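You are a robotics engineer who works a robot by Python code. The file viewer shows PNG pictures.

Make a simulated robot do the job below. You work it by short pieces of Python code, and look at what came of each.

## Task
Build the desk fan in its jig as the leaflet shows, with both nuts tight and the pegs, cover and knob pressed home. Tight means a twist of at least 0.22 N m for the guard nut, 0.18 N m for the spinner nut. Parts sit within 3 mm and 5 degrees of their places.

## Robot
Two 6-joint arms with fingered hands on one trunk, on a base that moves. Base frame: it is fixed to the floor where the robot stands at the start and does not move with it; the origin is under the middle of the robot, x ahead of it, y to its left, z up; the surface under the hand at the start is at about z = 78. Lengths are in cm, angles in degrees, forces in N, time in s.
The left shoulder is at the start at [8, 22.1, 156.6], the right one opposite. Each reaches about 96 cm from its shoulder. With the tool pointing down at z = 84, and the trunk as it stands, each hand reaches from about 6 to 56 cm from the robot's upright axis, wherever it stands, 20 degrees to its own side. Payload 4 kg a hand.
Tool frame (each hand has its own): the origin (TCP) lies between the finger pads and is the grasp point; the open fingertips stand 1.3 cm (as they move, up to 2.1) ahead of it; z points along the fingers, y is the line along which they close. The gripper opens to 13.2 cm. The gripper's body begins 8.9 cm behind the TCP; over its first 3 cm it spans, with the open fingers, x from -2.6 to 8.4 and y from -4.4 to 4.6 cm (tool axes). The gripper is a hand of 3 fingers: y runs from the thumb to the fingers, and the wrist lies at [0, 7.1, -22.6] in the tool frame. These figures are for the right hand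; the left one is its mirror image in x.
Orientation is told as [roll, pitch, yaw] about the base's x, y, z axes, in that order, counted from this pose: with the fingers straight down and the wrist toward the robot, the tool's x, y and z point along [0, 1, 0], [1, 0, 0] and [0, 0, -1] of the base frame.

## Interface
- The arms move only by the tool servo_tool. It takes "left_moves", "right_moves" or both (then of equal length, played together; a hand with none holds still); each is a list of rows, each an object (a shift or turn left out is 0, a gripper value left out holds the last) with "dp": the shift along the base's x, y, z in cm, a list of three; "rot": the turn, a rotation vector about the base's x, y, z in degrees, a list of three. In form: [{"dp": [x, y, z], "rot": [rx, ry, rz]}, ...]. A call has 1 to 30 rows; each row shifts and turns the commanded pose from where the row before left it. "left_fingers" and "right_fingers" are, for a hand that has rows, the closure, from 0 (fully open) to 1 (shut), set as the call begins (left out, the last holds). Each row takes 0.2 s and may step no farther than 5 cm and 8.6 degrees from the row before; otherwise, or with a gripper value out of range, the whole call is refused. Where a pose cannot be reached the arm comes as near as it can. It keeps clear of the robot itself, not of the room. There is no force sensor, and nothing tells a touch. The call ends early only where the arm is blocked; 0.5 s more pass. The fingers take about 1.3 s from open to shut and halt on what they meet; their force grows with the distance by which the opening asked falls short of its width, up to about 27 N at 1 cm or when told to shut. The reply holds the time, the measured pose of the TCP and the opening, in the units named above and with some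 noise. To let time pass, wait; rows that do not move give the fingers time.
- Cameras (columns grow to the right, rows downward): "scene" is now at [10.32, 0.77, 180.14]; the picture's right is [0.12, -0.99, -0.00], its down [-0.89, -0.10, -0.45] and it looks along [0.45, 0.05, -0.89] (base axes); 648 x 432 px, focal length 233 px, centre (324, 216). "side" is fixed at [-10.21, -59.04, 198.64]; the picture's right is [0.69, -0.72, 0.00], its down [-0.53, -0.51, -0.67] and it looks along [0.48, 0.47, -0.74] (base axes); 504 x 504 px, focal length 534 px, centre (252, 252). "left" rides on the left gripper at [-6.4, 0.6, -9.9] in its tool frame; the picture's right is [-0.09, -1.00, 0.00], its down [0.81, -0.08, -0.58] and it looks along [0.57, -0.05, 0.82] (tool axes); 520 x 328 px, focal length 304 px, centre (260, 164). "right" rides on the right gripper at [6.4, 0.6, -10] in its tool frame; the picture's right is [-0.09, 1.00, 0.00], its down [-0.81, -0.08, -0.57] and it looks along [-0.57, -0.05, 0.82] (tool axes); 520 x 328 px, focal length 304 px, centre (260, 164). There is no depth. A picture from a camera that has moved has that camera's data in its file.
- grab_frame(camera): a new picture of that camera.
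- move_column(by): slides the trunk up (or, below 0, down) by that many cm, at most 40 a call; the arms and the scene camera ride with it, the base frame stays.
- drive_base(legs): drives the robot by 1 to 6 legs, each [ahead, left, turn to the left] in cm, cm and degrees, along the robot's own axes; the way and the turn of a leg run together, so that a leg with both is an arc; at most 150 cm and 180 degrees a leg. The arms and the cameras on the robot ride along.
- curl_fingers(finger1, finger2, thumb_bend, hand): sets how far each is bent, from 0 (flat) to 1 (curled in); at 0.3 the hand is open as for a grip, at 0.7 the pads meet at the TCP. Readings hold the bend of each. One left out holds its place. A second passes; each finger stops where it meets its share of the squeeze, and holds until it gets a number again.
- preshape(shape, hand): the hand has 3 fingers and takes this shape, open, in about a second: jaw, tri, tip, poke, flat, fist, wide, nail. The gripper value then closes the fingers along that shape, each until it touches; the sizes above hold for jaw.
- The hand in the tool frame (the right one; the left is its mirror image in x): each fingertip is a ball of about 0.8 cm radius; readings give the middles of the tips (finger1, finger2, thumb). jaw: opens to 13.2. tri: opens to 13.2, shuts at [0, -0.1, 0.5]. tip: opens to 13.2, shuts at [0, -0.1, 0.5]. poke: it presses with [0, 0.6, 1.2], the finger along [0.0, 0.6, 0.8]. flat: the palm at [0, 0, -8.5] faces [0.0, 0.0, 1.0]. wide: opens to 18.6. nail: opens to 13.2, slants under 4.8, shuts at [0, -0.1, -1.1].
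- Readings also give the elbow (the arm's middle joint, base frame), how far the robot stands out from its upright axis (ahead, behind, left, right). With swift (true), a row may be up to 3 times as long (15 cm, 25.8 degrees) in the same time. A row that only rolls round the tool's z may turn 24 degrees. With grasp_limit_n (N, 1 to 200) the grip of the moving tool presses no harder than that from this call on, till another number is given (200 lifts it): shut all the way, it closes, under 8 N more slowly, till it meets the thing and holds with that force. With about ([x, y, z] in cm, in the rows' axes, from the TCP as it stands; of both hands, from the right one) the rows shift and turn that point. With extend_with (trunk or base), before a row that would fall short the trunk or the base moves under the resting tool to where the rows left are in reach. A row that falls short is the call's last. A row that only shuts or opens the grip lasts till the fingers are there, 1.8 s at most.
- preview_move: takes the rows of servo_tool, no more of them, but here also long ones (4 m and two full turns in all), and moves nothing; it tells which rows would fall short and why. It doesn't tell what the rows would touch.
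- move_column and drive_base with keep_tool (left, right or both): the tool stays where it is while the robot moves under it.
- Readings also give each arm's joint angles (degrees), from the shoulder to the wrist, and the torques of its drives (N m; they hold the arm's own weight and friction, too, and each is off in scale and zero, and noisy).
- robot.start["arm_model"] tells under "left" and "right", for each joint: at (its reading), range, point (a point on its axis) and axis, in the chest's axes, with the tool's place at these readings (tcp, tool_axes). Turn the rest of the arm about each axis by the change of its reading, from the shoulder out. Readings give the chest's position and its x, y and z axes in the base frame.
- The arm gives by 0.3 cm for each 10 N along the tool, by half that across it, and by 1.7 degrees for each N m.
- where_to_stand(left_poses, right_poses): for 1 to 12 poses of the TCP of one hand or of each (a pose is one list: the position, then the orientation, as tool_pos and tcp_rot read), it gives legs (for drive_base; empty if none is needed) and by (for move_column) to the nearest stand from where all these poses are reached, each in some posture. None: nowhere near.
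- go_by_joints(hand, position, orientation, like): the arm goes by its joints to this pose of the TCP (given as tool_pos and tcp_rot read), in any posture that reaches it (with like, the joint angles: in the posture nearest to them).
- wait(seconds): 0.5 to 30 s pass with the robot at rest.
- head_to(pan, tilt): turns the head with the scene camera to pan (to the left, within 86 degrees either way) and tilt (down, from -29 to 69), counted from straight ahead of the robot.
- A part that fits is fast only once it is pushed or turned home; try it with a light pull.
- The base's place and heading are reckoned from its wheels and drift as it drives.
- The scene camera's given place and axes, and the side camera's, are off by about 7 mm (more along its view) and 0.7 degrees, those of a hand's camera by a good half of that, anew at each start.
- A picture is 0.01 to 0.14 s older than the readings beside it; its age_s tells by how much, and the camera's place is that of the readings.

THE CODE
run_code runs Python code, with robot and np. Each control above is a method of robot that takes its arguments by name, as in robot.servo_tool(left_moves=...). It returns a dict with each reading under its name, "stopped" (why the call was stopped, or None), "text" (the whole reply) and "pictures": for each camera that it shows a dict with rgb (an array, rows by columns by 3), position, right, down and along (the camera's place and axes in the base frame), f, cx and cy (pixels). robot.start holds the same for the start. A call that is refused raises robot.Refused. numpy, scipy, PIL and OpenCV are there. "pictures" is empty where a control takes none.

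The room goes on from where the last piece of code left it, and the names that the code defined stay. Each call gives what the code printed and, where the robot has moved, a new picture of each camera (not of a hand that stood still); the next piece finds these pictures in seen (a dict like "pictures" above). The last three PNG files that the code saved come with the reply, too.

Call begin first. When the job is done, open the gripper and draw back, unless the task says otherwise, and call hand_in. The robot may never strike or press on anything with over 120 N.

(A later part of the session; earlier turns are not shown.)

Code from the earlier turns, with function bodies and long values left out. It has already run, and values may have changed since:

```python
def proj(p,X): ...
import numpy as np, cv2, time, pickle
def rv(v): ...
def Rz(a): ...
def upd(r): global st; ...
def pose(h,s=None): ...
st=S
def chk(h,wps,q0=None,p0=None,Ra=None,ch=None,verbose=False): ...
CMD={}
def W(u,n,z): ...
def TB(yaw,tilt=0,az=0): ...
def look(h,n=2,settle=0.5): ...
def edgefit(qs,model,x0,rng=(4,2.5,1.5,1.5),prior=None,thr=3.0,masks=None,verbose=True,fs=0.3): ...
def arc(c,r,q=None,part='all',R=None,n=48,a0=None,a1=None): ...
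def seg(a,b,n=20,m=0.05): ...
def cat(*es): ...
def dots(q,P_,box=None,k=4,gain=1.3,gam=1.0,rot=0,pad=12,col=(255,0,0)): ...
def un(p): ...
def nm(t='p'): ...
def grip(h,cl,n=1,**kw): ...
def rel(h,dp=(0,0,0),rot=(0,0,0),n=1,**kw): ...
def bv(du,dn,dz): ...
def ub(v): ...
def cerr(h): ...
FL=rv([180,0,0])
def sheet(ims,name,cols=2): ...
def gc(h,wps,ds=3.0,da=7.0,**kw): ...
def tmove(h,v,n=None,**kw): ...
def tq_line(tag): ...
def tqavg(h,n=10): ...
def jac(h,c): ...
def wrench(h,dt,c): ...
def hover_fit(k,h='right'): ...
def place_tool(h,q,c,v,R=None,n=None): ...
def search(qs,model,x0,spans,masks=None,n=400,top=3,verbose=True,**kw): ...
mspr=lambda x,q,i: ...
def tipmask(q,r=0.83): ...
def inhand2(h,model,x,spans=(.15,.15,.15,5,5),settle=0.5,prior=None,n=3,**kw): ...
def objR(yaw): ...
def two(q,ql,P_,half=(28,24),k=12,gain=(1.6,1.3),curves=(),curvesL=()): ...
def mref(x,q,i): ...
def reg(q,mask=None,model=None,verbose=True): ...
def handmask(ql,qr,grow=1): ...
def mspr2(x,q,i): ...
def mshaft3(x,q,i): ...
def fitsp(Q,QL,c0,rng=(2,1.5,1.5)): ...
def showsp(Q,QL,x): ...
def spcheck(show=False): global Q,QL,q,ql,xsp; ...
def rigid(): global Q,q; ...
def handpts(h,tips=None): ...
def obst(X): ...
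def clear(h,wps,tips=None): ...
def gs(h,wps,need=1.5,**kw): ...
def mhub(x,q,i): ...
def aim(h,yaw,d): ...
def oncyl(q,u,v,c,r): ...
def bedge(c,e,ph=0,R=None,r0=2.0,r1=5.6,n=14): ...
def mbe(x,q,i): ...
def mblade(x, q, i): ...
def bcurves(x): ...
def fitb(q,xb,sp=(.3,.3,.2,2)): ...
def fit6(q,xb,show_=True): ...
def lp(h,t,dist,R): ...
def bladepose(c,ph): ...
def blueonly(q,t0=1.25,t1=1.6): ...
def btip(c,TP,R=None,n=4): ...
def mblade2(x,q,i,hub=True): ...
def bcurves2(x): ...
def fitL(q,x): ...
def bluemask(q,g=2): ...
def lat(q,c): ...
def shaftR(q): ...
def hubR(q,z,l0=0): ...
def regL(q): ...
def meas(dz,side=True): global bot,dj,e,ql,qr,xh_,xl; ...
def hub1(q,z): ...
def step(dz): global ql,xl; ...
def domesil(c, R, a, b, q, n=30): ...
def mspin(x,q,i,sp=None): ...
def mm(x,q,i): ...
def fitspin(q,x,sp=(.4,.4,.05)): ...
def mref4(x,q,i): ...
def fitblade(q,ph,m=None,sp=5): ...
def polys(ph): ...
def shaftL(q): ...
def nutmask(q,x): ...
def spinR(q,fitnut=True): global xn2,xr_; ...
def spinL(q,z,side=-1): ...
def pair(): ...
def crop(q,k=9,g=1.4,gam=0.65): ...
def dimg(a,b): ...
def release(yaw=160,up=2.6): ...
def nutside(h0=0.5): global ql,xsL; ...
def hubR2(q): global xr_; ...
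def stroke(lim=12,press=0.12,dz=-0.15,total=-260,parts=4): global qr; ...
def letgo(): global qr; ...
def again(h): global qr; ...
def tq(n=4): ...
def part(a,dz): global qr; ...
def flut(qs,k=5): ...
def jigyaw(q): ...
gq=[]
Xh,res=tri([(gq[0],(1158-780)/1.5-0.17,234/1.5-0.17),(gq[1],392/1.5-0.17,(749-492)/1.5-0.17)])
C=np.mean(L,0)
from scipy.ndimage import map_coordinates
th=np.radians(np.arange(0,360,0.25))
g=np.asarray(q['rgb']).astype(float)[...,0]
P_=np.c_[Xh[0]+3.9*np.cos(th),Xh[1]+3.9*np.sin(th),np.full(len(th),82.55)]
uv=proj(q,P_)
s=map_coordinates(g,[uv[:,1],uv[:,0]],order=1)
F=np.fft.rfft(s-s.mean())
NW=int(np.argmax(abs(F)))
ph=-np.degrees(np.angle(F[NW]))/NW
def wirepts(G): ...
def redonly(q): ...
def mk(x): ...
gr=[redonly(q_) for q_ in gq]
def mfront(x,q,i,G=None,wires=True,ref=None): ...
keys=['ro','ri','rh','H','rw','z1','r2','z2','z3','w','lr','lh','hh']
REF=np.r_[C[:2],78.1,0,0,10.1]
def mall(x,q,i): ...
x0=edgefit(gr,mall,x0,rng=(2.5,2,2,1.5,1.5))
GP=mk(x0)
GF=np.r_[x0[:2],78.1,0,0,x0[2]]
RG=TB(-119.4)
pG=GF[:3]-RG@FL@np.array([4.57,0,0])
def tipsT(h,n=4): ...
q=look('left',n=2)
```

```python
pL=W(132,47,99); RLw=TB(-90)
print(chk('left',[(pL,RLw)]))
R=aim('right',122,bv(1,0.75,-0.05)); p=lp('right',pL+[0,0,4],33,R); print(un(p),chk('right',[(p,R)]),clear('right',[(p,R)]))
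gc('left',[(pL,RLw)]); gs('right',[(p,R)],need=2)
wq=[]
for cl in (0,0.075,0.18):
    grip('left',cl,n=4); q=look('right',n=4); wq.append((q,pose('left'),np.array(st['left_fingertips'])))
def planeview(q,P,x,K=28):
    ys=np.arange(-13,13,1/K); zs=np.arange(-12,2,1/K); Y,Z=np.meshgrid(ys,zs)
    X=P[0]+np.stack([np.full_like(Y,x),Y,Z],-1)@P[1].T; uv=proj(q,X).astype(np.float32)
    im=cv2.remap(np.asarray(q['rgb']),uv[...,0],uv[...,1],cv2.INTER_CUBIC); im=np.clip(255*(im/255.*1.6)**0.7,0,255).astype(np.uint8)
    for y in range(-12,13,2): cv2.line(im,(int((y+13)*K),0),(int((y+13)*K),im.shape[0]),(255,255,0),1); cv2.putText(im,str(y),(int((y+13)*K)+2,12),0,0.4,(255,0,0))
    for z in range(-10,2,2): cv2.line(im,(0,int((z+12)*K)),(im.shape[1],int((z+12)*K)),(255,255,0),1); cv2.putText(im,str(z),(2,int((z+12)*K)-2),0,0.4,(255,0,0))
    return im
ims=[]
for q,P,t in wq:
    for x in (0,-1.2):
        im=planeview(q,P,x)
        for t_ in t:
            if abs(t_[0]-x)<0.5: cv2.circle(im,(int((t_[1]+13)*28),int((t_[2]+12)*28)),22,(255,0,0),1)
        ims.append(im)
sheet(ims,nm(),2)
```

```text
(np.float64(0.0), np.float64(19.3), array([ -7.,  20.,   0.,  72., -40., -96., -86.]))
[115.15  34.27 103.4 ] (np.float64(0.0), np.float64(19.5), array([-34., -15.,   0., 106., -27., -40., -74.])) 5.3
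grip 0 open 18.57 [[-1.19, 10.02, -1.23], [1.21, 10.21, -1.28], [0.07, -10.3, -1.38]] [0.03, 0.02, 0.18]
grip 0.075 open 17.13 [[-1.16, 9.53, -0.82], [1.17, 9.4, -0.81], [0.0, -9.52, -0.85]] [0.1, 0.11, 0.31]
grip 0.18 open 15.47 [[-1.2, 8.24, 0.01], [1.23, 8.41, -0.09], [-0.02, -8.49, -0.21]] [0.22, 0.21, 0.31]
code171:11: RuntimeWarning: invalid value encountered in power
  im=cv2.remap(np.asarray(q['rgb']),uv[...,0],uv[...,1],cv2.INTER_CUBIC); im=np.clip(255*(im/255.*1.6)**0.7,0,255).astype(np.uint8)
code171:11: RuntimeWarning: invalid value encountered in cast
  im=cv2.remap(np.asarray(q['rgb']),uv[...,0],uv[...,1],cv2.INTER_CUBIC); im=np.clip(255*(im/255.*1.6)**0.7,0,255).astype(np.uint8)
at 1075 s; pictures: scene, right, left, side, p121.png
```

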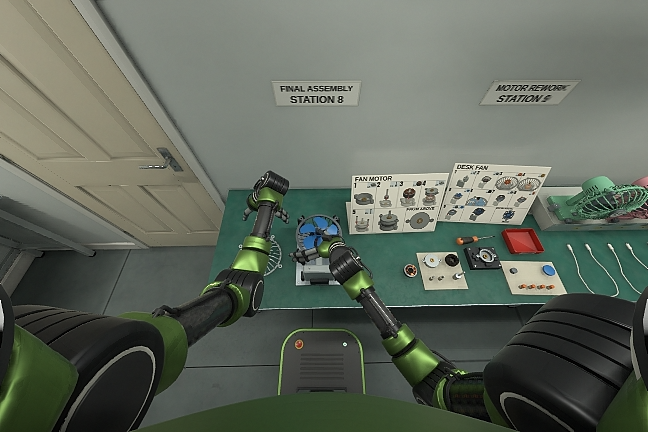

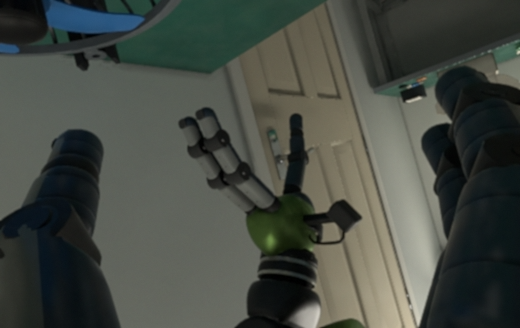

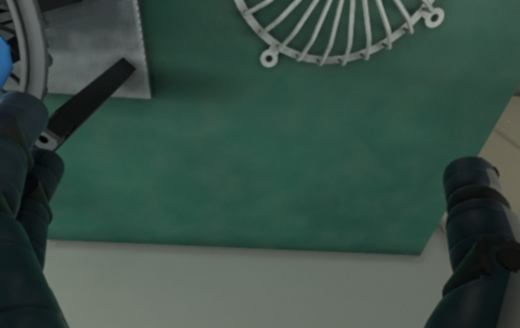

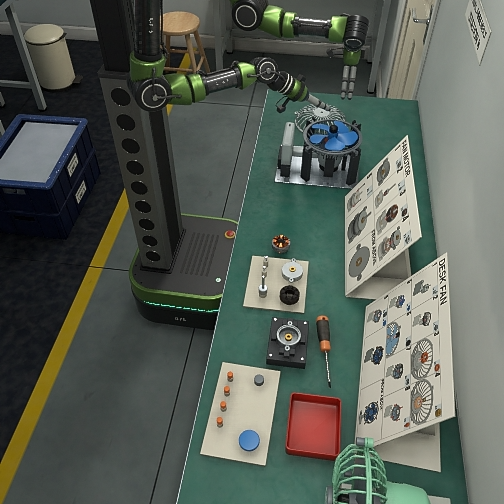

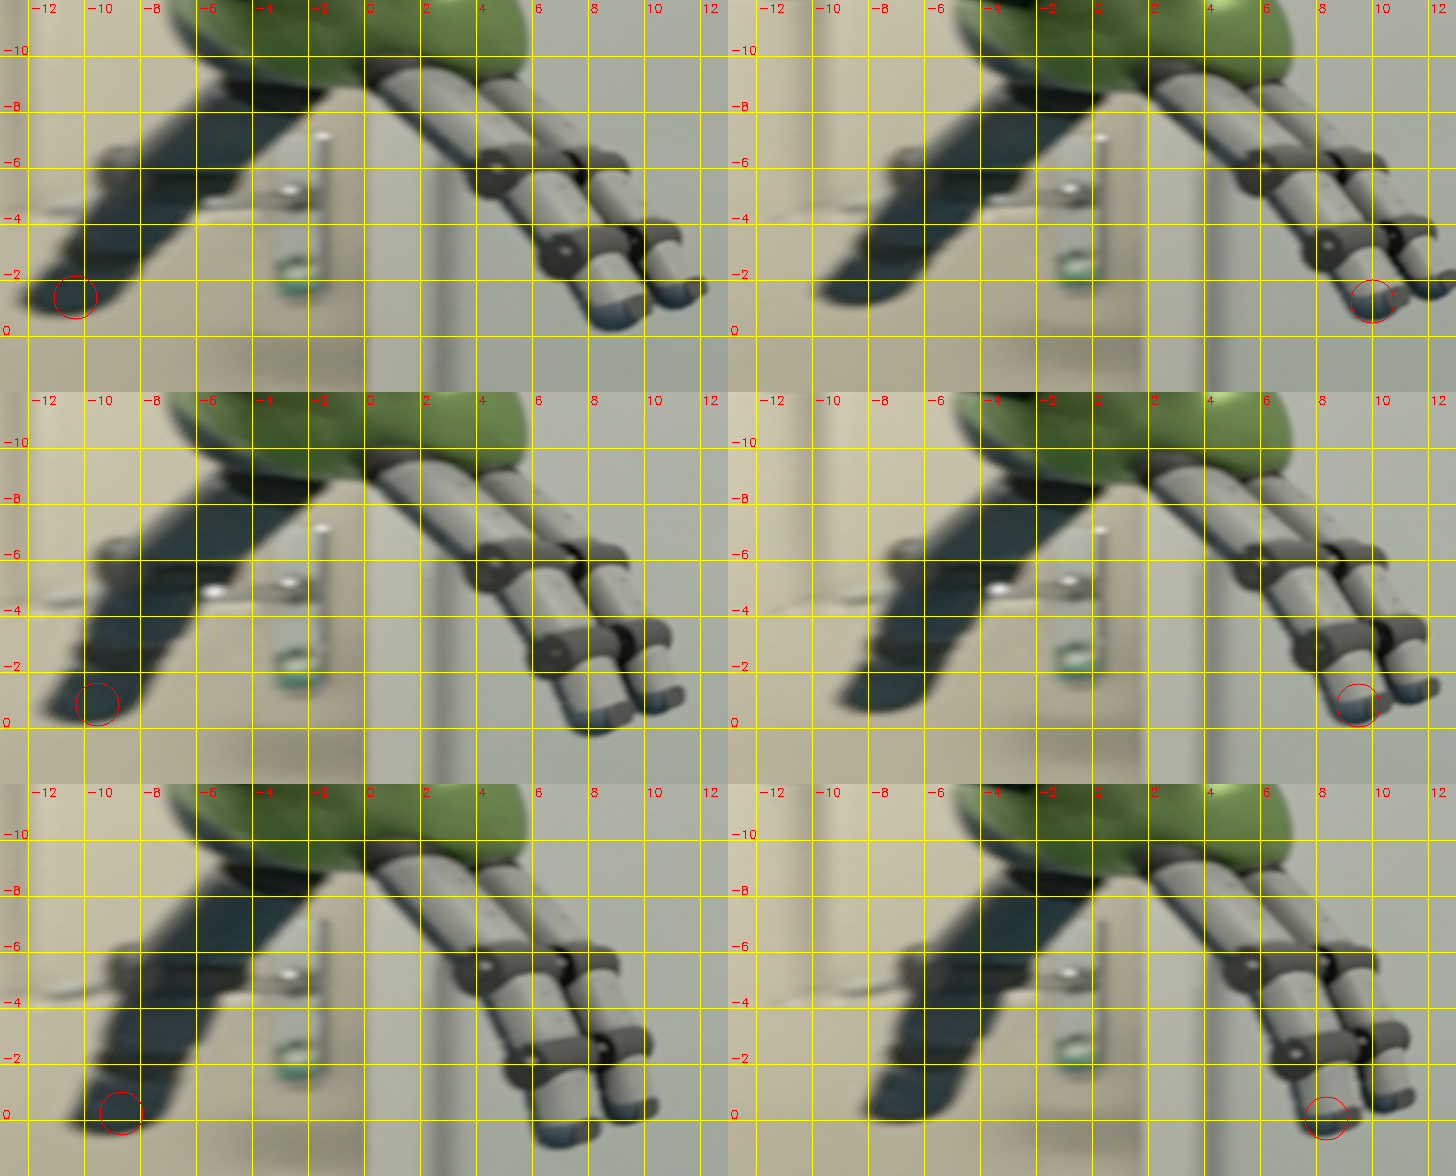

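```python
p,R=CMD['right']; gc('right',[(p+bv(-12,-2,3),R)])
grip('left',0.09,n=3)
VG=np.array([6.31,0.285,-1.65])
RG=TB(GF[5]-3.2+53.7-180); pG=GF[:3]-RG@FL@VG; print(un(pG))
gc('left',[(pG+[0,0,14],RG),(pG+[0,0,6.0],RG)])
def gmask(q):
    # hide the wide fingers
    m=np.ones(np.asarray(q['rgb']).shape[:2],np.uint8)
    for t in q['tips']:
        sg=np.sign(t[1]); pts=[np.array(t),np.array([t[0],t[1]-sg*0.35,t[2]-2.1]),np.array([t[0],sg*6.8,-5.4]),np.array([t[0],sg*3.5,-9])]
        for a,b in zip(pts[:-1],pts[1:]):
            for s in np.linspace(0,1,8):
                X=q['tp']+q['tR']@(a+(b-a)*s); d=(X-np.array(q['position']))@np.array(q['along'])
                if d>1.5: uv=proj(q,X); cv2.circle(m,(int(uv[0]),int(uv[1])),int(1.15*q['f']/d),0,-1)
    return m
def fitG(q,x,free=False,sp=(.3,.3,.2,2,2,2),n=120,mask=None):
    ref=np.array(x,float); m=gmask(q) if mask is None else mask
    if free: x=search([redonly(q)],lambda x,q,i:mfront(x,q,i,ref=ref),ref,list(sp),masks=[m],n=n,rng=(3,2,1.5))
    else:
        y=search([redonly(q)],lambda x,q,i:mfront([x[0],x[1],x[2],0,0,x[3]],q,i,ref=ref),np.r_[ref[:3],ref[5]],[sp[0],sp[1],sp[2],sp[5]],masks=[m],n=n,rng=(3,2,1.5)); x=np.r_[y[:3],0,0,y[3]]
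    Rw=q['tR']@FL; Rh=Rw.T@rv([x[3],x[4],0])@Rz(x[5])
    print('guard',un(x[:3]),x[3:],'in hand',Rw.T@(x[:3]-q['tp']),'tilt',np.degrees(Rh[:2,2]),'lug az %.1f'%(np.degrees(np.arctan2(Rh[1,0],Rh[0,0]))%90),'cerr',cerr('left')); return x
ql=look('left',n=3); GF=fitG(ql,GF)
sheet([dots(ql,mfront(GF,ql,0,ref=GF)[0],box=(0,0,520,328),k=2.6,gain=1.0)],nm(),1)
```

```text
grip 0.09 open 16.87 [[-1.23, 9.24, -0.63], [1.17, 9.31, -0.73], [0.0, -9.28, -0.78]] [0.12, 0.12, 0.31]
[140.92  33.21  79.75]
n [477] mad 0.26 guard [138.14  38.88  77.99] [ 0.    0.   10.14] in hand [ 6.37  0.71 -7.8 ] tilt [-0.15  0.13] lug az 3.1 cerr [-0.33 -0.2   0.07  0.04  0.14  0.07]
at 1081 s; pictures: scene, right, left, side, p122.png
```

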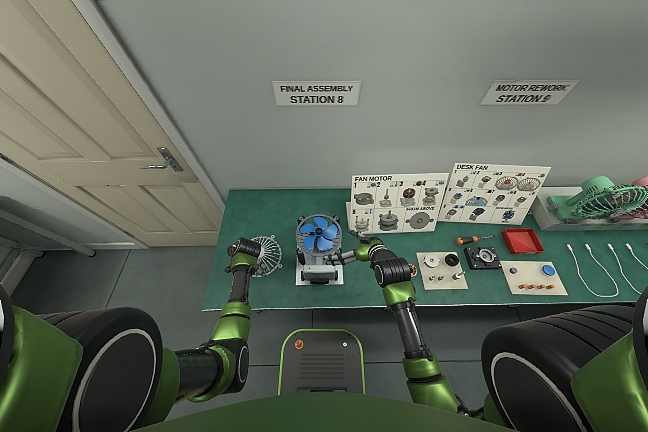

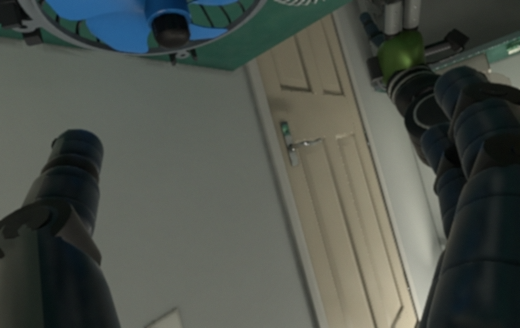

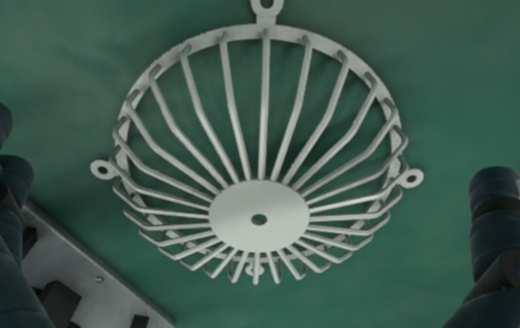

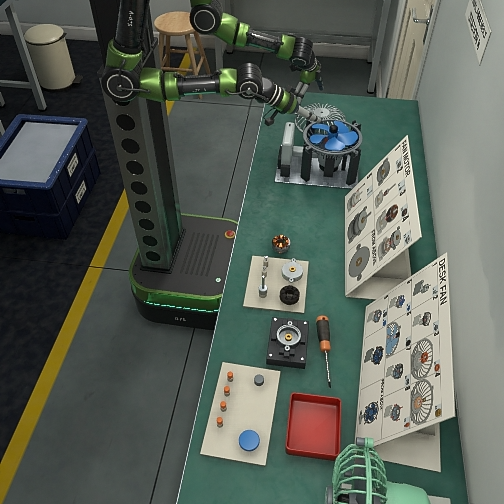

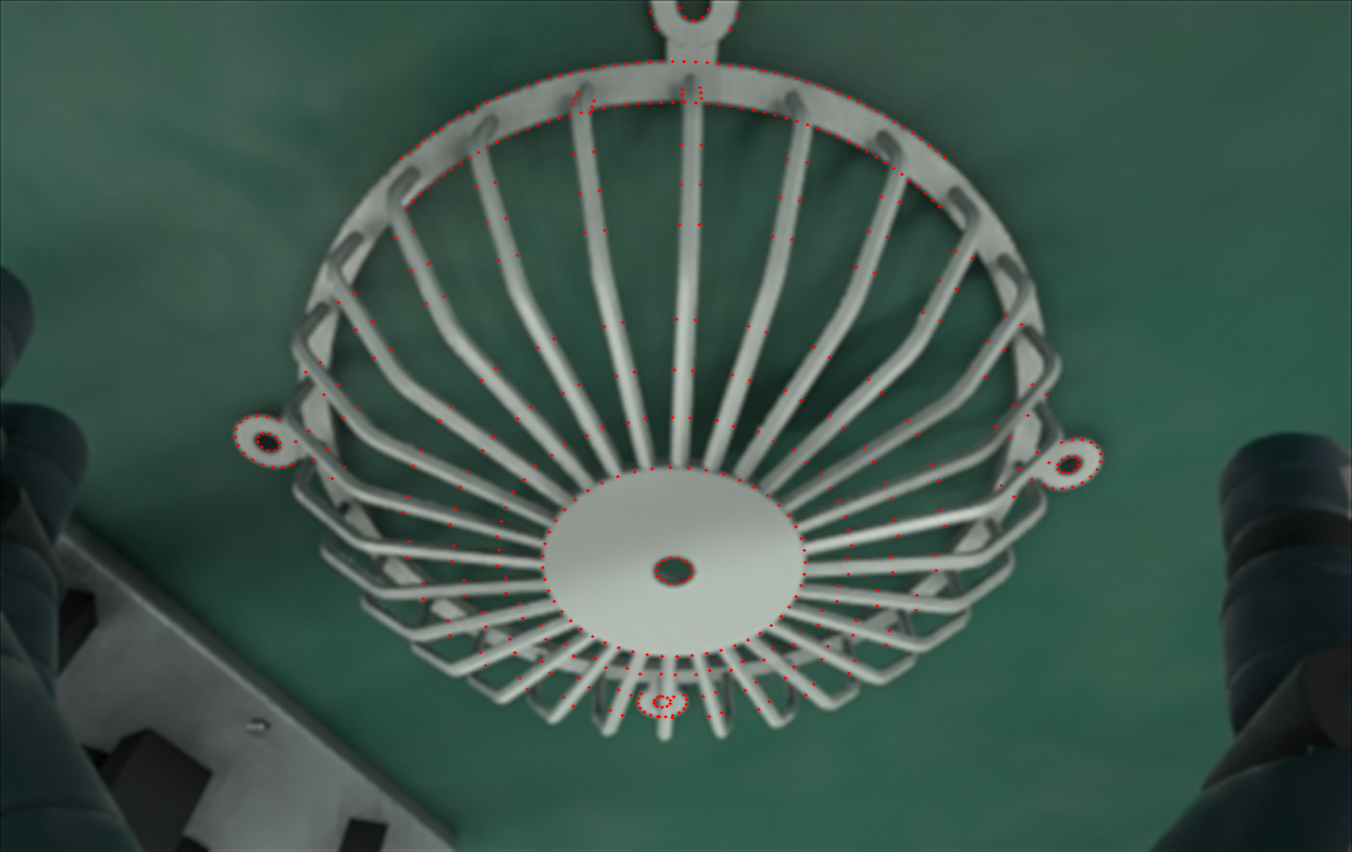

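```python
place_tool('left',ql,GF[:3],VG-[0,0,2.3],RG,n=4)
ql=look('left',n=2); GF=fitG(ql,GF)
place_tool('left',ql,GF[:3],VG,RG,n=4)
ql=look('left',n=3); GF=fitG(ql,GF)
def tipsG(q,x):
    R=rv([x[3],x[4],0])@Rz(x[5]); Rw=q['tR']@FL
    Wp=np.array([Rw.T@(x[:3]+R@Rz(k*360/NW)@[GP['rw'],0,1.8]-q['tp']) for k in range(NW)])
    for t in q['tips']:
        t=FL@t; s=Wp[np.sign(Wp[:,1])==np.sign(t[1])]; s=s[s[:,0]<6]; w=s[np.argmin(abs(s[:,0]-t[0]))]
        X=R.T@(q['tp']+Rw@t-x[:3]); print('   tip',t,'wire',w[:2],'dx %.2f dist %.2f height %.2f'%(t[0]-w[0],np.hypot(*(t-w)[:2]),X[2]))
tipsG(ql,GF)
sheet([dots(ql,mfront(GF,ql,0,ref=GF)[0],box=(0,0,520,328),k=2.6,gain=1.2)],nm(),1)
```

```text
n [445] mad 0.27 guard [138.    38.84  78.09] [ 0.    0.   10.15] in hand [ 6.36  0.13 -4.04] tilt [ 0.4  -0.18] lug az 3.1 cerr [-0.3  -0.29  0.13 -0.09 -0.13  0.14]
n [312] mad 0.34 guard [138.04  38.85  77.98] [ 0.    0.   10.15] in hand [ 6.2   0.33 -1.38] tilt [-0.34 -0.01] lug az 3.2 cerr [-0.27 -0.11 -0.08  0.16  0.04  0.22]
   tip [-1.23 -9.24  0.63] wire [-0.89 -5.99] dx -0.34 dist 3.27 height 2.06
   tip [ 1.17 -9.31  0.73] wire [ 0.69 -7.41] dx 0.48 dist 1.96 height 2.14
   tip [0.   9.28 0.78] wire [-0.14  7.41] dx 0.14 dist 1.87 height 2.20
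at 1085 s; pictures: scene, left, side, p123.png
```

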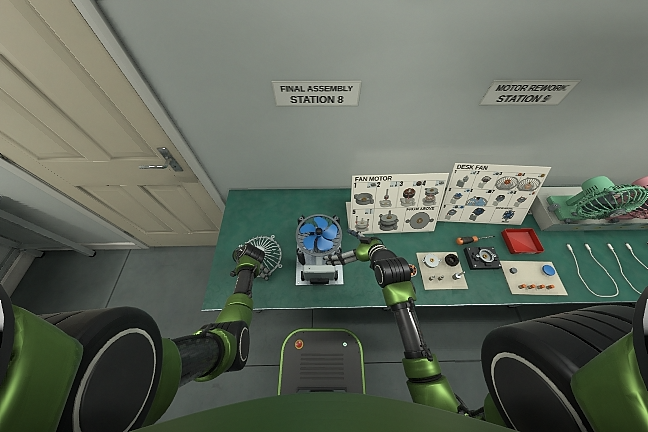

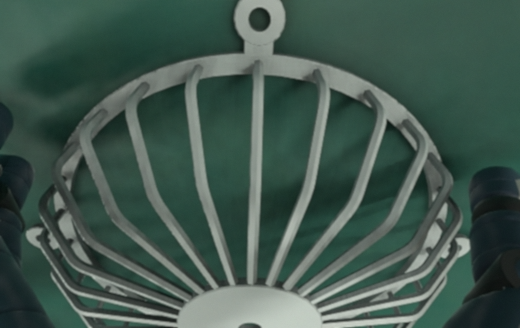

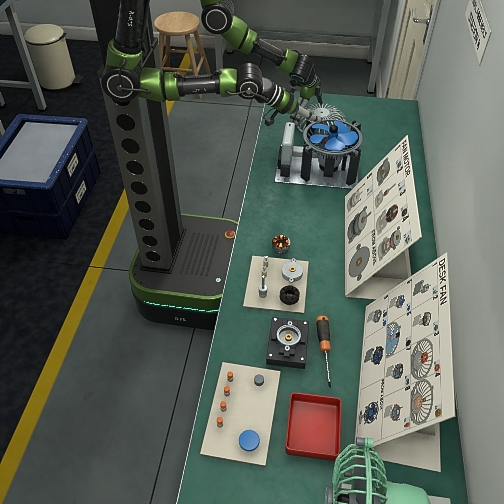

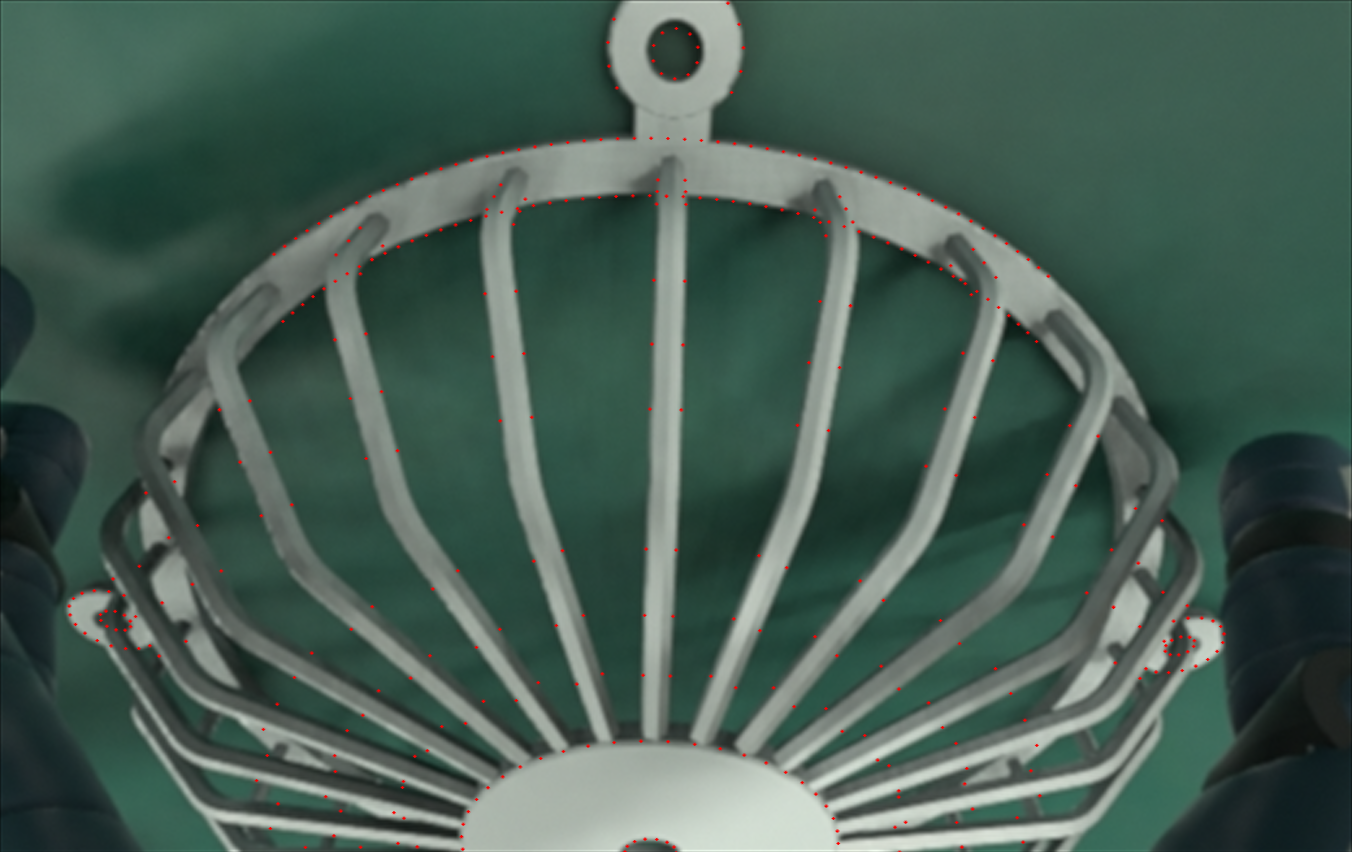

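```python
GP['lh']=0.33
tmove('left',[-0.11,0.04,0.17],n=1)
grip('left',0.15,n=4,grasp_limit_n=4)
ql=look('left',n=2); GF=fitG(ql,GF,sp=(.15,.15,.15,1,1,1)); tipsG(ql,GF)
grip('left',1.0,n=10,grasp_limit_n=4)
ql=look('left',n=2); GF=fitG(ql,GF,free=True); tipsG(ql,GF)
sheet([dots(ql,mfront(GF,ql,0,ref=GF)[0],box=(0,0,520,328),k=2.6,gain=1.2)],nm(),1)
```

```text
grip 0.15 open 15.85 [[-1.22, 8.73, -0.26], [1.2, 8.78, -0.32], [0.04, -8.75, -0.43]] [0.18, 0.17, 0.31]
n [317] mad 0.38 guard [137.96  38.82  77.97] [ 0.    0.   10.06] in hand [ 6.28  0.23 -1.53] tilt [-0.39  0.02] lug az 3.1 cerr [-0.31 -0.18 -0.12  0.16  0.04  0.12]
   tip [-1.22 -8.73  0.26] wire [-0.82 -6.09] dx -0.40 dist 2.67 height 1.84
   tip [ 1.2  -8.78  0.32] wire [ 0.76 -7.51] dx 0.44 dist 1.35 height 1.89
   tip [0.04 8.75 0.43] wire [-0.05  7.32] dx 0.09 dist 1.43 height 2.01
grip 1.0 open 14.46 [[-1.2, 6.81, 0.64], [1.23, 8.33, 0.07], [0.0, -8.42, -0.2]] [0.34, 0.22, 0.31]
n [298] mad 0.33 guard [138.09  38.93  77.97] [ 0.1   0.03 10.  ] in hand [ 6.31  0.34 -1.58] tilt [-0.29  0.05] lug az 3.0 cerr [-0.24 -0.13 -0.07  0.16  0.04  0.22]
   tip [-1.2  -6.81 -0.64] wire [-0.8  -5.96] dx -0.40 dist 0.94 height 0.98
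   tip [ 1.23 -8.33 -0.07] wire [ 0.78 -7.38] dx 0.45 dist 1.05 height 1.53
   tip [0.   8.42 0.2 ] wire [0.   7.44] dx -0.00 dist 0.98 height 1.82
at 1090 s; pictures: scene, left, side, p124.png
```

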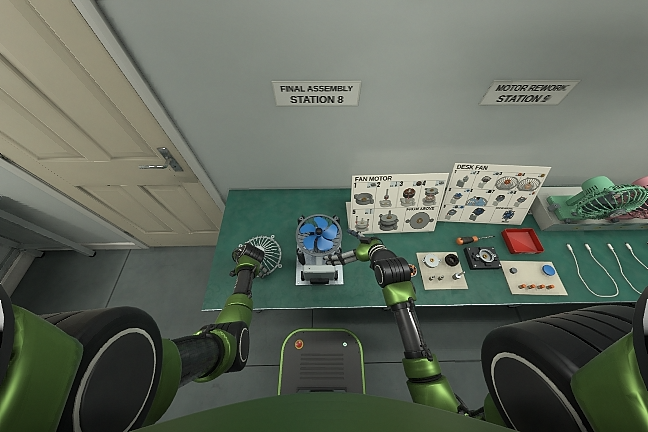

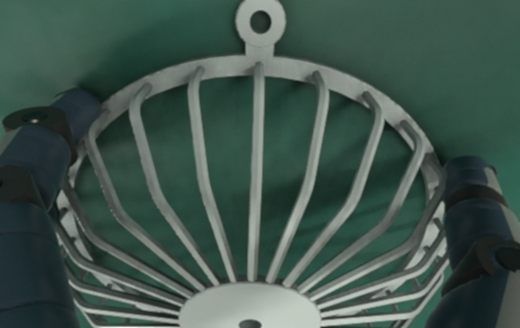

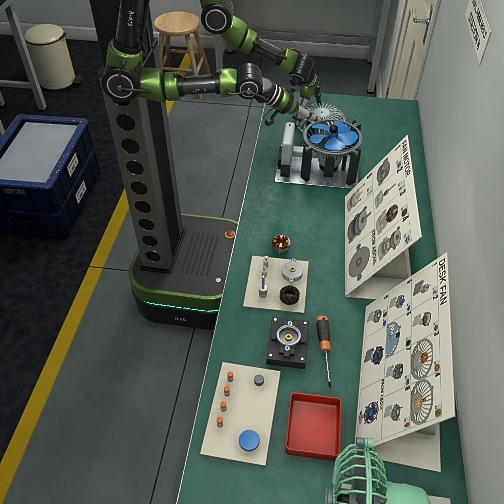

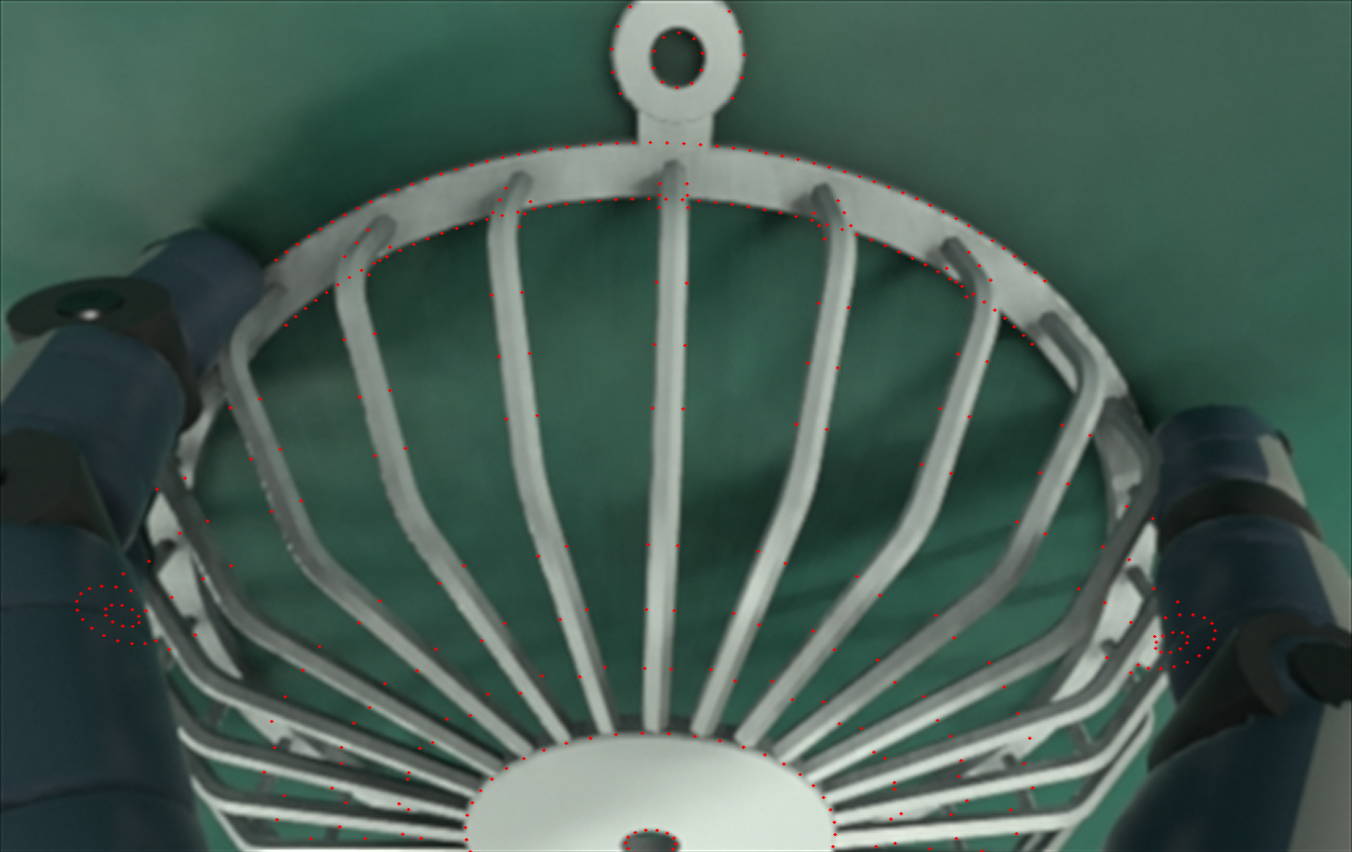

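```python
grip('left',1.0,n=5,grasp_limit_n=14)
ql=look('left',n=2); GF=fitG(ql,GF,free=True,sp=(.15,.15,.15,1,1,1)); tipsG(ql,GF)
rel('left',[0,0,0.9],n=4); GF[2]+=0.6
ql=look('left',n=2); GF=fitG(ql,GF,free=True,sp=(.2,.2,.4,3,3,1),n=400); tipsG(ql,GF)
upd(robot.wait(seconds=3))
ql=look('left',n=2); GF=fitG(ql,GF,free=True,sp=(.15,.15,.2,2,2,1)); tipsG(ql,GF)
sheet([dots(ql,mfront(GF,ql,0,ref=GF)[0],box=(0,0,520,328),k=2.6,gain=1.2)],nm(),1)
```

```text
grip 1.0 open 14.45 [[-1.26, 6.68, 0.58], [1.17, 8.24, -0.03], [-0.02, -8.34, -0.09]] [0.34, 0.23, 0.31]
n [301] mad 0.33 guard [138.12  38.9   78.  ] [0.08 0.13 9.93] in hand [ 6.32  0.32 -1.64] tilt [-0.26  0.2 ] lug az 2.9 cerr [-0.22 -0.13 -0.02  0.11  0.12  0.22]
   tip [-1.26 -6.68 -0.58] wire [-0.8  -5.97] dx -0.46 dist 0.85 height 1.07
   tip [ 1.17 -8.24  0.03] wire [ 0.78 -7.39] dx 0.39 dist 0.93 height 1.66
   tip [-0.02  8.34  0.09] wire [0.02 7.44] dx -0.04 dist 0.91 height 1.79
n [291] mad 0.44 guard [138.07  38.76  78.41] [3.52 1.26 9.7 ] in hand [ 6.24  0.3  -2.13] tilt [3.18 0.84] lug az 2.8 cerr [-0.34 -0.09 -0.02  0.11  0.12  0.12]
   tip [-1.26 -6.58 -0.56] wire [-0.77 -5.94] dx -0.49 dist 0.80 height 1.05
   tip [ 1.21 -8.15 -0.1 ] wire [ 0.8  -7.37] dx 0.41 dist 0.88 height 1.62
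   tip [-0.02  8.34  0.09] wire [0.08 7.45] dx -0.10 dist 0.89 height 1.98
n [299] mad 0.44 guard [138.11  38.8   78.45] [3.39 1.12 9.73] in hand [ 6.25  0.35 -2.09] tilt [3.04 0.72] lug az 2.8 cerr [-0.34 -0.09 -0.02  0.11  0.12  0.12]
   tip [-1.26 -6.58 -0.56] wire [-0.76 -5.9 ] dx -0.50 dist 0.84 height 1.04
   tip [ 1.21 -8.15 -0.1 ] wire [ 0.81 -7.33] dx 0.40 dist 0.92 height 1.61
   tip [-0.07  8.47  0.21] wire [0.08 7.5 ] dx -0.15 dist 0.98 height 2.06
at 1096 s; pictures: scene, left, side, p125.png
```

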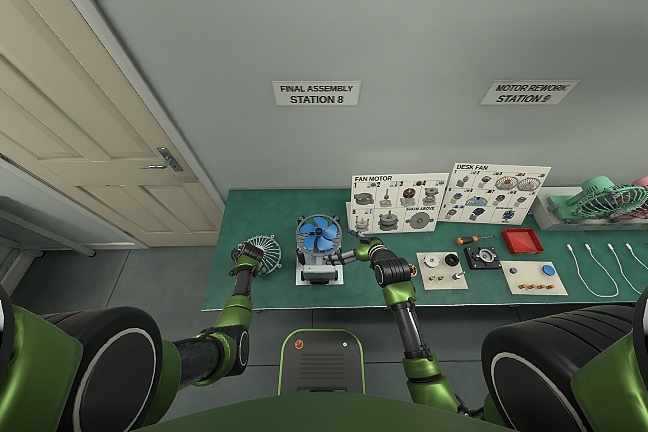

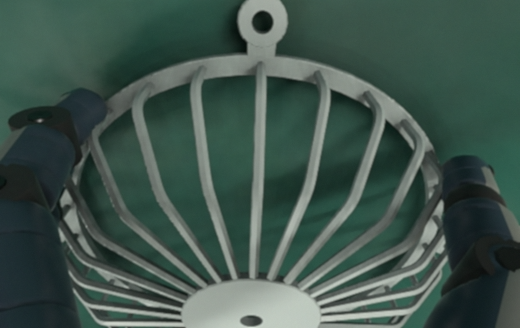

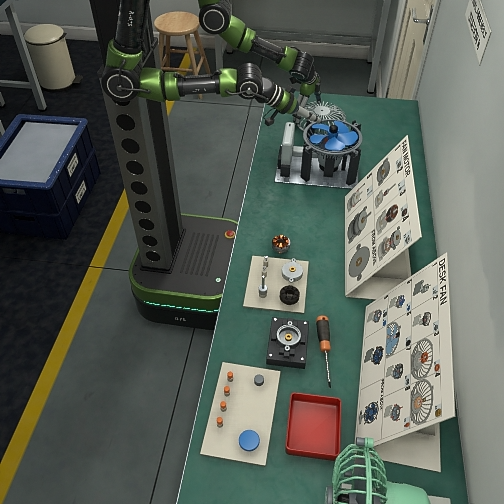

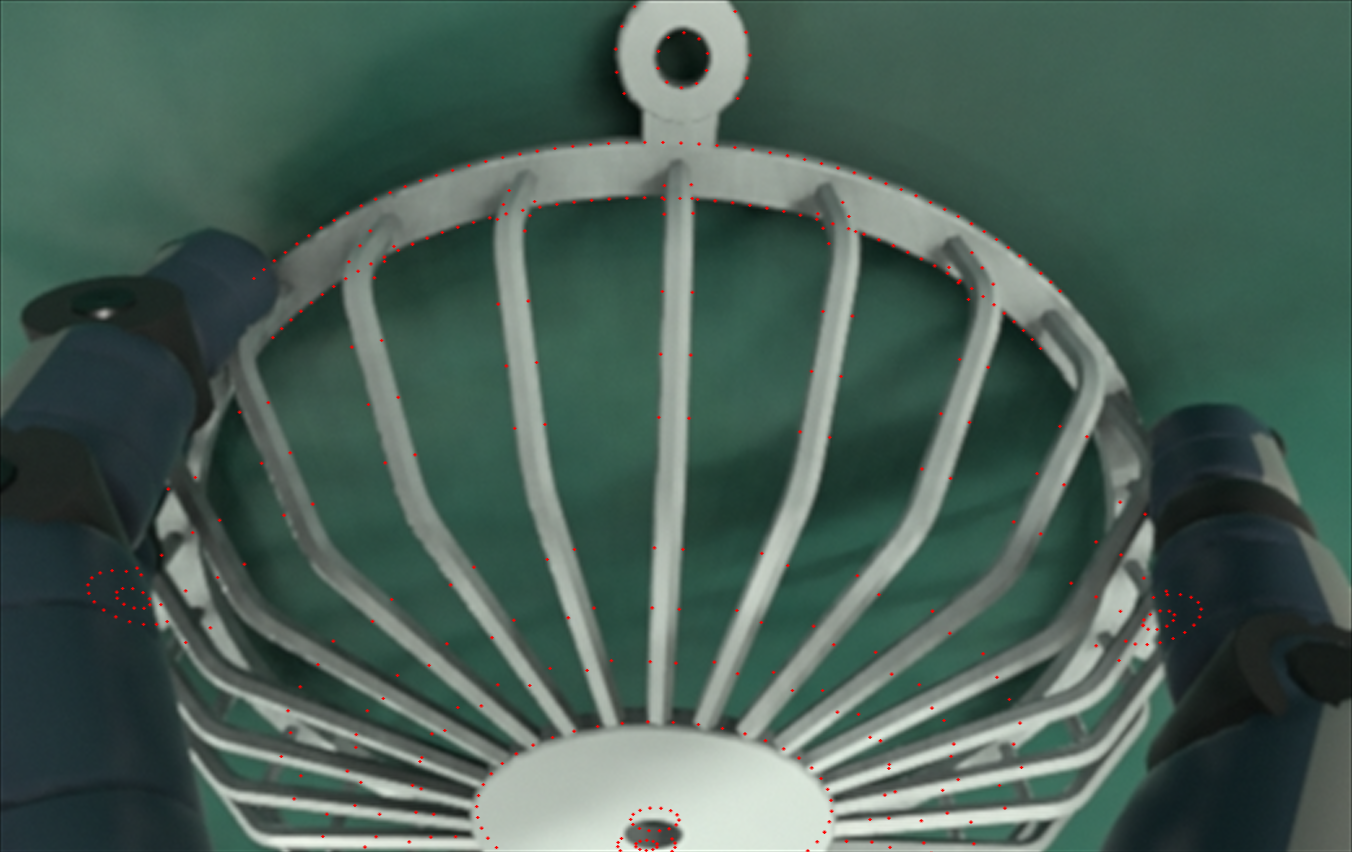

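```python
def fitG2(q,x,sp=(.2,.2,.3,3,3,1),n=500):
    ref=np.array(x,float); m=gmask(q); rq=redonly(q)
    def mod(y,q,i):
        # tilt about the grip, not about the centre
        R=rv([y[3],y[4],0]); piv=q['tp']; c=piv+R@rv([ref[3],ref[4],0]).T@(y[:3]-piv)
        return mfront(np.r_[c,y[3:]],q,i,ref=ref)
    y=search([rq],mod,ref,[.15,.15,.15,sp[3],sp[4],sp[5]],masks=[m],n=n,top=5,rng=(6,4,3,2,1.5))
    x=np.r_[q['tp']+rv([y[3],y[4],0])@rv([ref[3],ref[4],0]).T@(y[:3]-q['tp']),y[3:]]
    Rw=q['tR']@FL; Rh=Rw.T@rv([x[3],x[4],0])@Rz(x[5])
    print('guard',un(x[:3]),x[3:],'in hand',Rw.T@(x[:3]-q['tp']),'tilt',np.degrees(Rh[:2,2]),'lug az %.1f'%(np.degrees(np.arctan2(Rh[1,0],Rh[0,0]))%90),'cerr',cerr('left')); return x
GF=fitG2(ql,GF)
rel('left',[0,0,1.0],n=4); GF[2]+=1.0
ql=look('left',n=2); GF=fitG2(ql,GF); tipsG(ql,GF)
sheet([dots(ql,mfront(GF,ql,0,ref=GF)[0],box=(0,0,520,328),k=2.6,gain=1.2)],nm(),1)
```

```text
n [298] mad 0.43 guard [138.1   38.79  78.45] [3.49 1.18 9.66] in hand [ 6.25  0.35 -2.09] tilt [3.15 0.77] lug az 2.8 cerr [-0.34 -0.09 -0.02  0.11  0.12  0.12]
n [295] mad 0.45 guard [138.03  38.75  79.37] [3.67 0.97 9.71] in hand [ 6.24  0.35 -2.11] tilt [3.34 0.55] lug az 2.8 cerr [-0.49 -0.19 -0.12  0.11  0.12  0.12]
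   tip [-1.26 -6.58 -0.56] wire [-0.77 -5.9 ] dx -0.49 dist 0.84 height 1.04
   tip [ 1.21 -8.15 -0.1 ] wire [ 0.8  -7.33] dx 0.41 dist 0.91 height 1.63
   tip [-0.07  8.47  0.21] wire [0.08 7.5 ] dx -0.15 dist 0.99 height 2.03
at 1098 s; pictures: scene, left, side, p126.png
```

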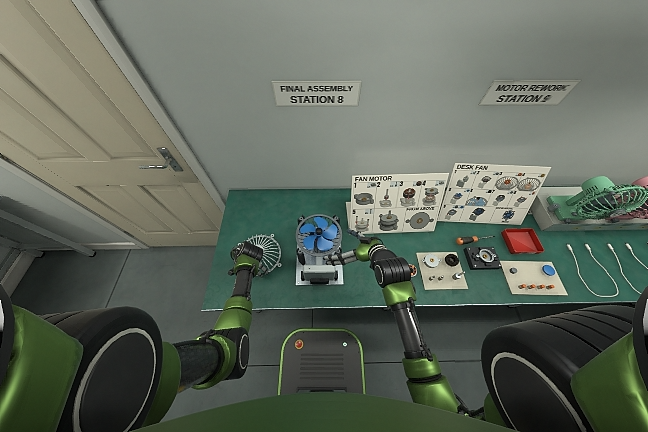

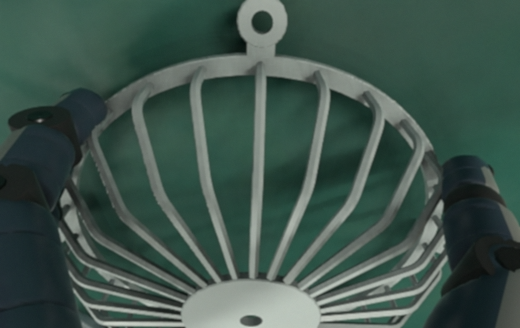

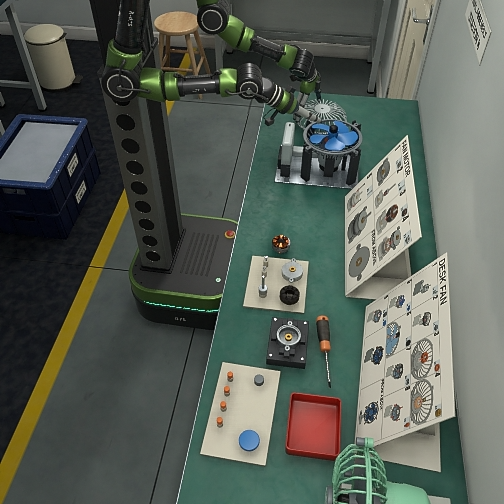

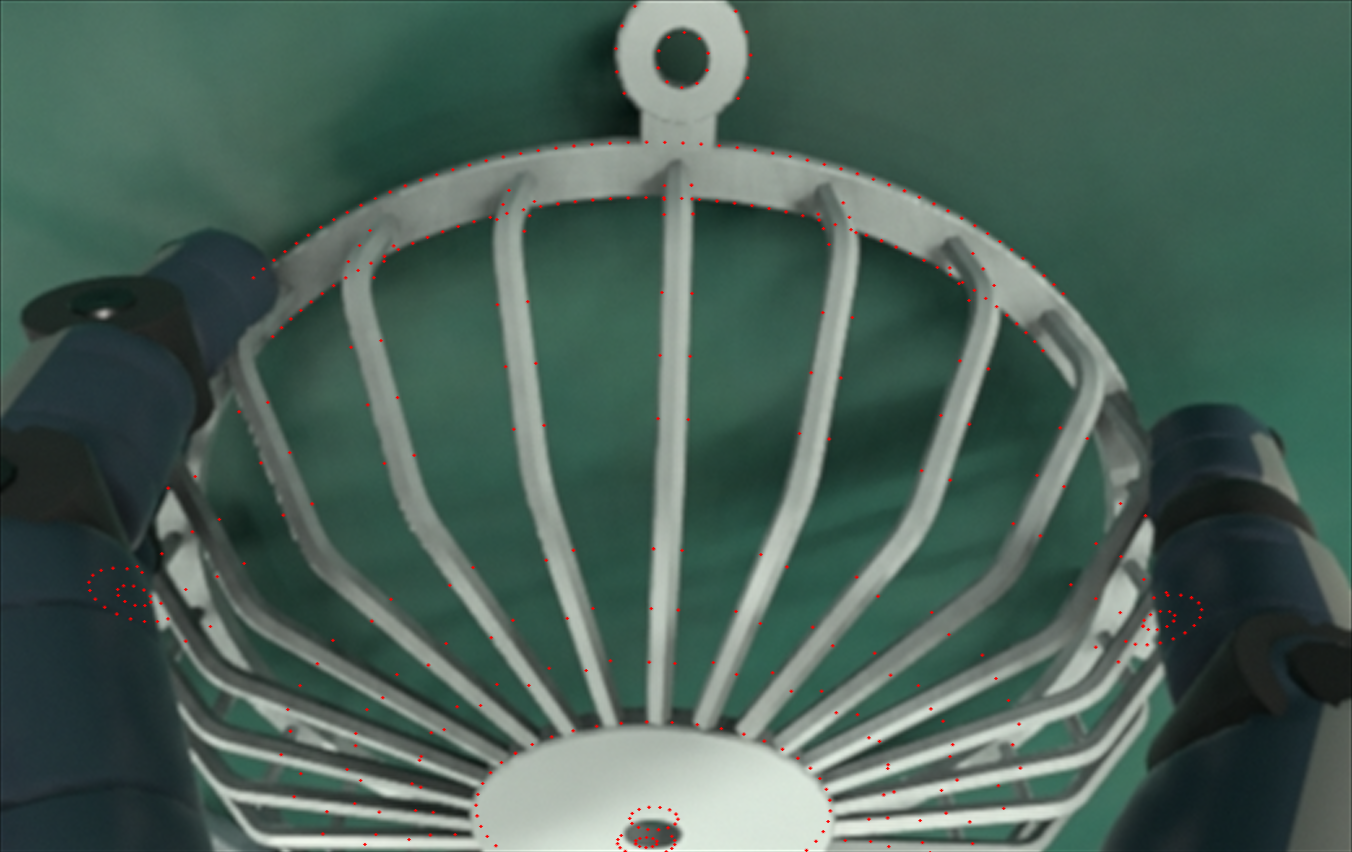

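```python
Q1=ql
for d_ in ([0,0,1.2],[0,0,-1.2],bv(1.2,0,0),bv(-1.2,0,0),bv(0,1.2,0),bv(0,-1.2,0)): rel('left',d_,n=1)
ql=look('left',n=3)
g1,g2=[np.asarray(q_['rgb'])[255:328,170:330,0].astype(np.float32) for q_ in (Q1,ql)]; print('hub shift px',cv2.phaseCorrelate(g1,g2)[0])
def mfront2(x,q,i):
    G=GP; R=rv([x[3],x[4],0])@Rz(x[5]); c=np.array(x[:3]); up=R[:,2]
    es=[arc(c+up*G['H'],G['rh'],R=R,n=160),arc(c+up*G['H'],G['hh'],R=R,n=40),arc(c+up*G['t'],G['ri'],q,'near',R=R,n=140),arc(c+up*G['t'],G['ro'],q,'near',R=R,n=140)]
    return cat(*es)
def fitG3(q,x,sp=(.08,.08,.1,1.2,1.2,.5)):
    ref=np.array(x,float); m=gmask(q); rq=redonly(q)
    y=search([rq],lambda x,q,i:cat(mfront(x,q,i,ref=ref),mfront2(x,q,i)),ref,list(sp),masks=[m],n=300,top=4,rng=(2,1.5,1.5)); x=y
    Rw=q['tR']@FL; Rh=Rw.T@rv([x[3],x[4],0])@Rz(x[5])
    print('guard',un(x[:3]),x[3:],'in hand',Rw.T@(x[:3]-q['tp']),'tilt',np.degrees(Rh[:2,2]),'lug az %.1f'%(np.degrees(np.arctan2(Rh[1,0],Rh[0,0]))%90),'cerr',cerr('left')); return x
Rw=ql['tR']@FL; Rg=Rw@rv([-0.5,1.9,0])@Rz(2.85)
ax=Rg[:,2]; w=np.cross([0,0,1],ax); w=np.degrees(w)
GF=fitG3(ql,np.r_[ql['tp']+Rw@[6.3,0.35,-1.88],w[:2],9.75]); tipsG(ql,GF)
sheet([dots(ql,mfront(GF,ql,0,ref=GF)[0],box=(0,0,520,328),k=2.6,gain=1.2)],nm(),1)
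```

```text
hub shift px (0.087345634690422, 1.9409990236014991)
n [506] mad 0.29 guard [138.35  38.96  79.98] [0.05 0.1  9.83] in hand [ 6.34  0.37 -1.69] tilt [-0.31  0.14] lug az 2.9 cerr [-0.06 -0.12  0.09  0.11  0.12  0.12]
   tip [-1.26 -6.58 -0.56] wire [-0.78 -5.91] dx -0.48 dist 0.82 height 1.16
   tip [ 1.21 -8.15 -0.1 ] wire [ 0.8  -7.34] dx 0.41 dist 0.91 height 1.60
   tip [0.01 8.43 0.09] wire [0.04 7.49] dx -0.03 dist 0.94 height 1.84
at 1103 s; pictures: scene, side, p127.png
```

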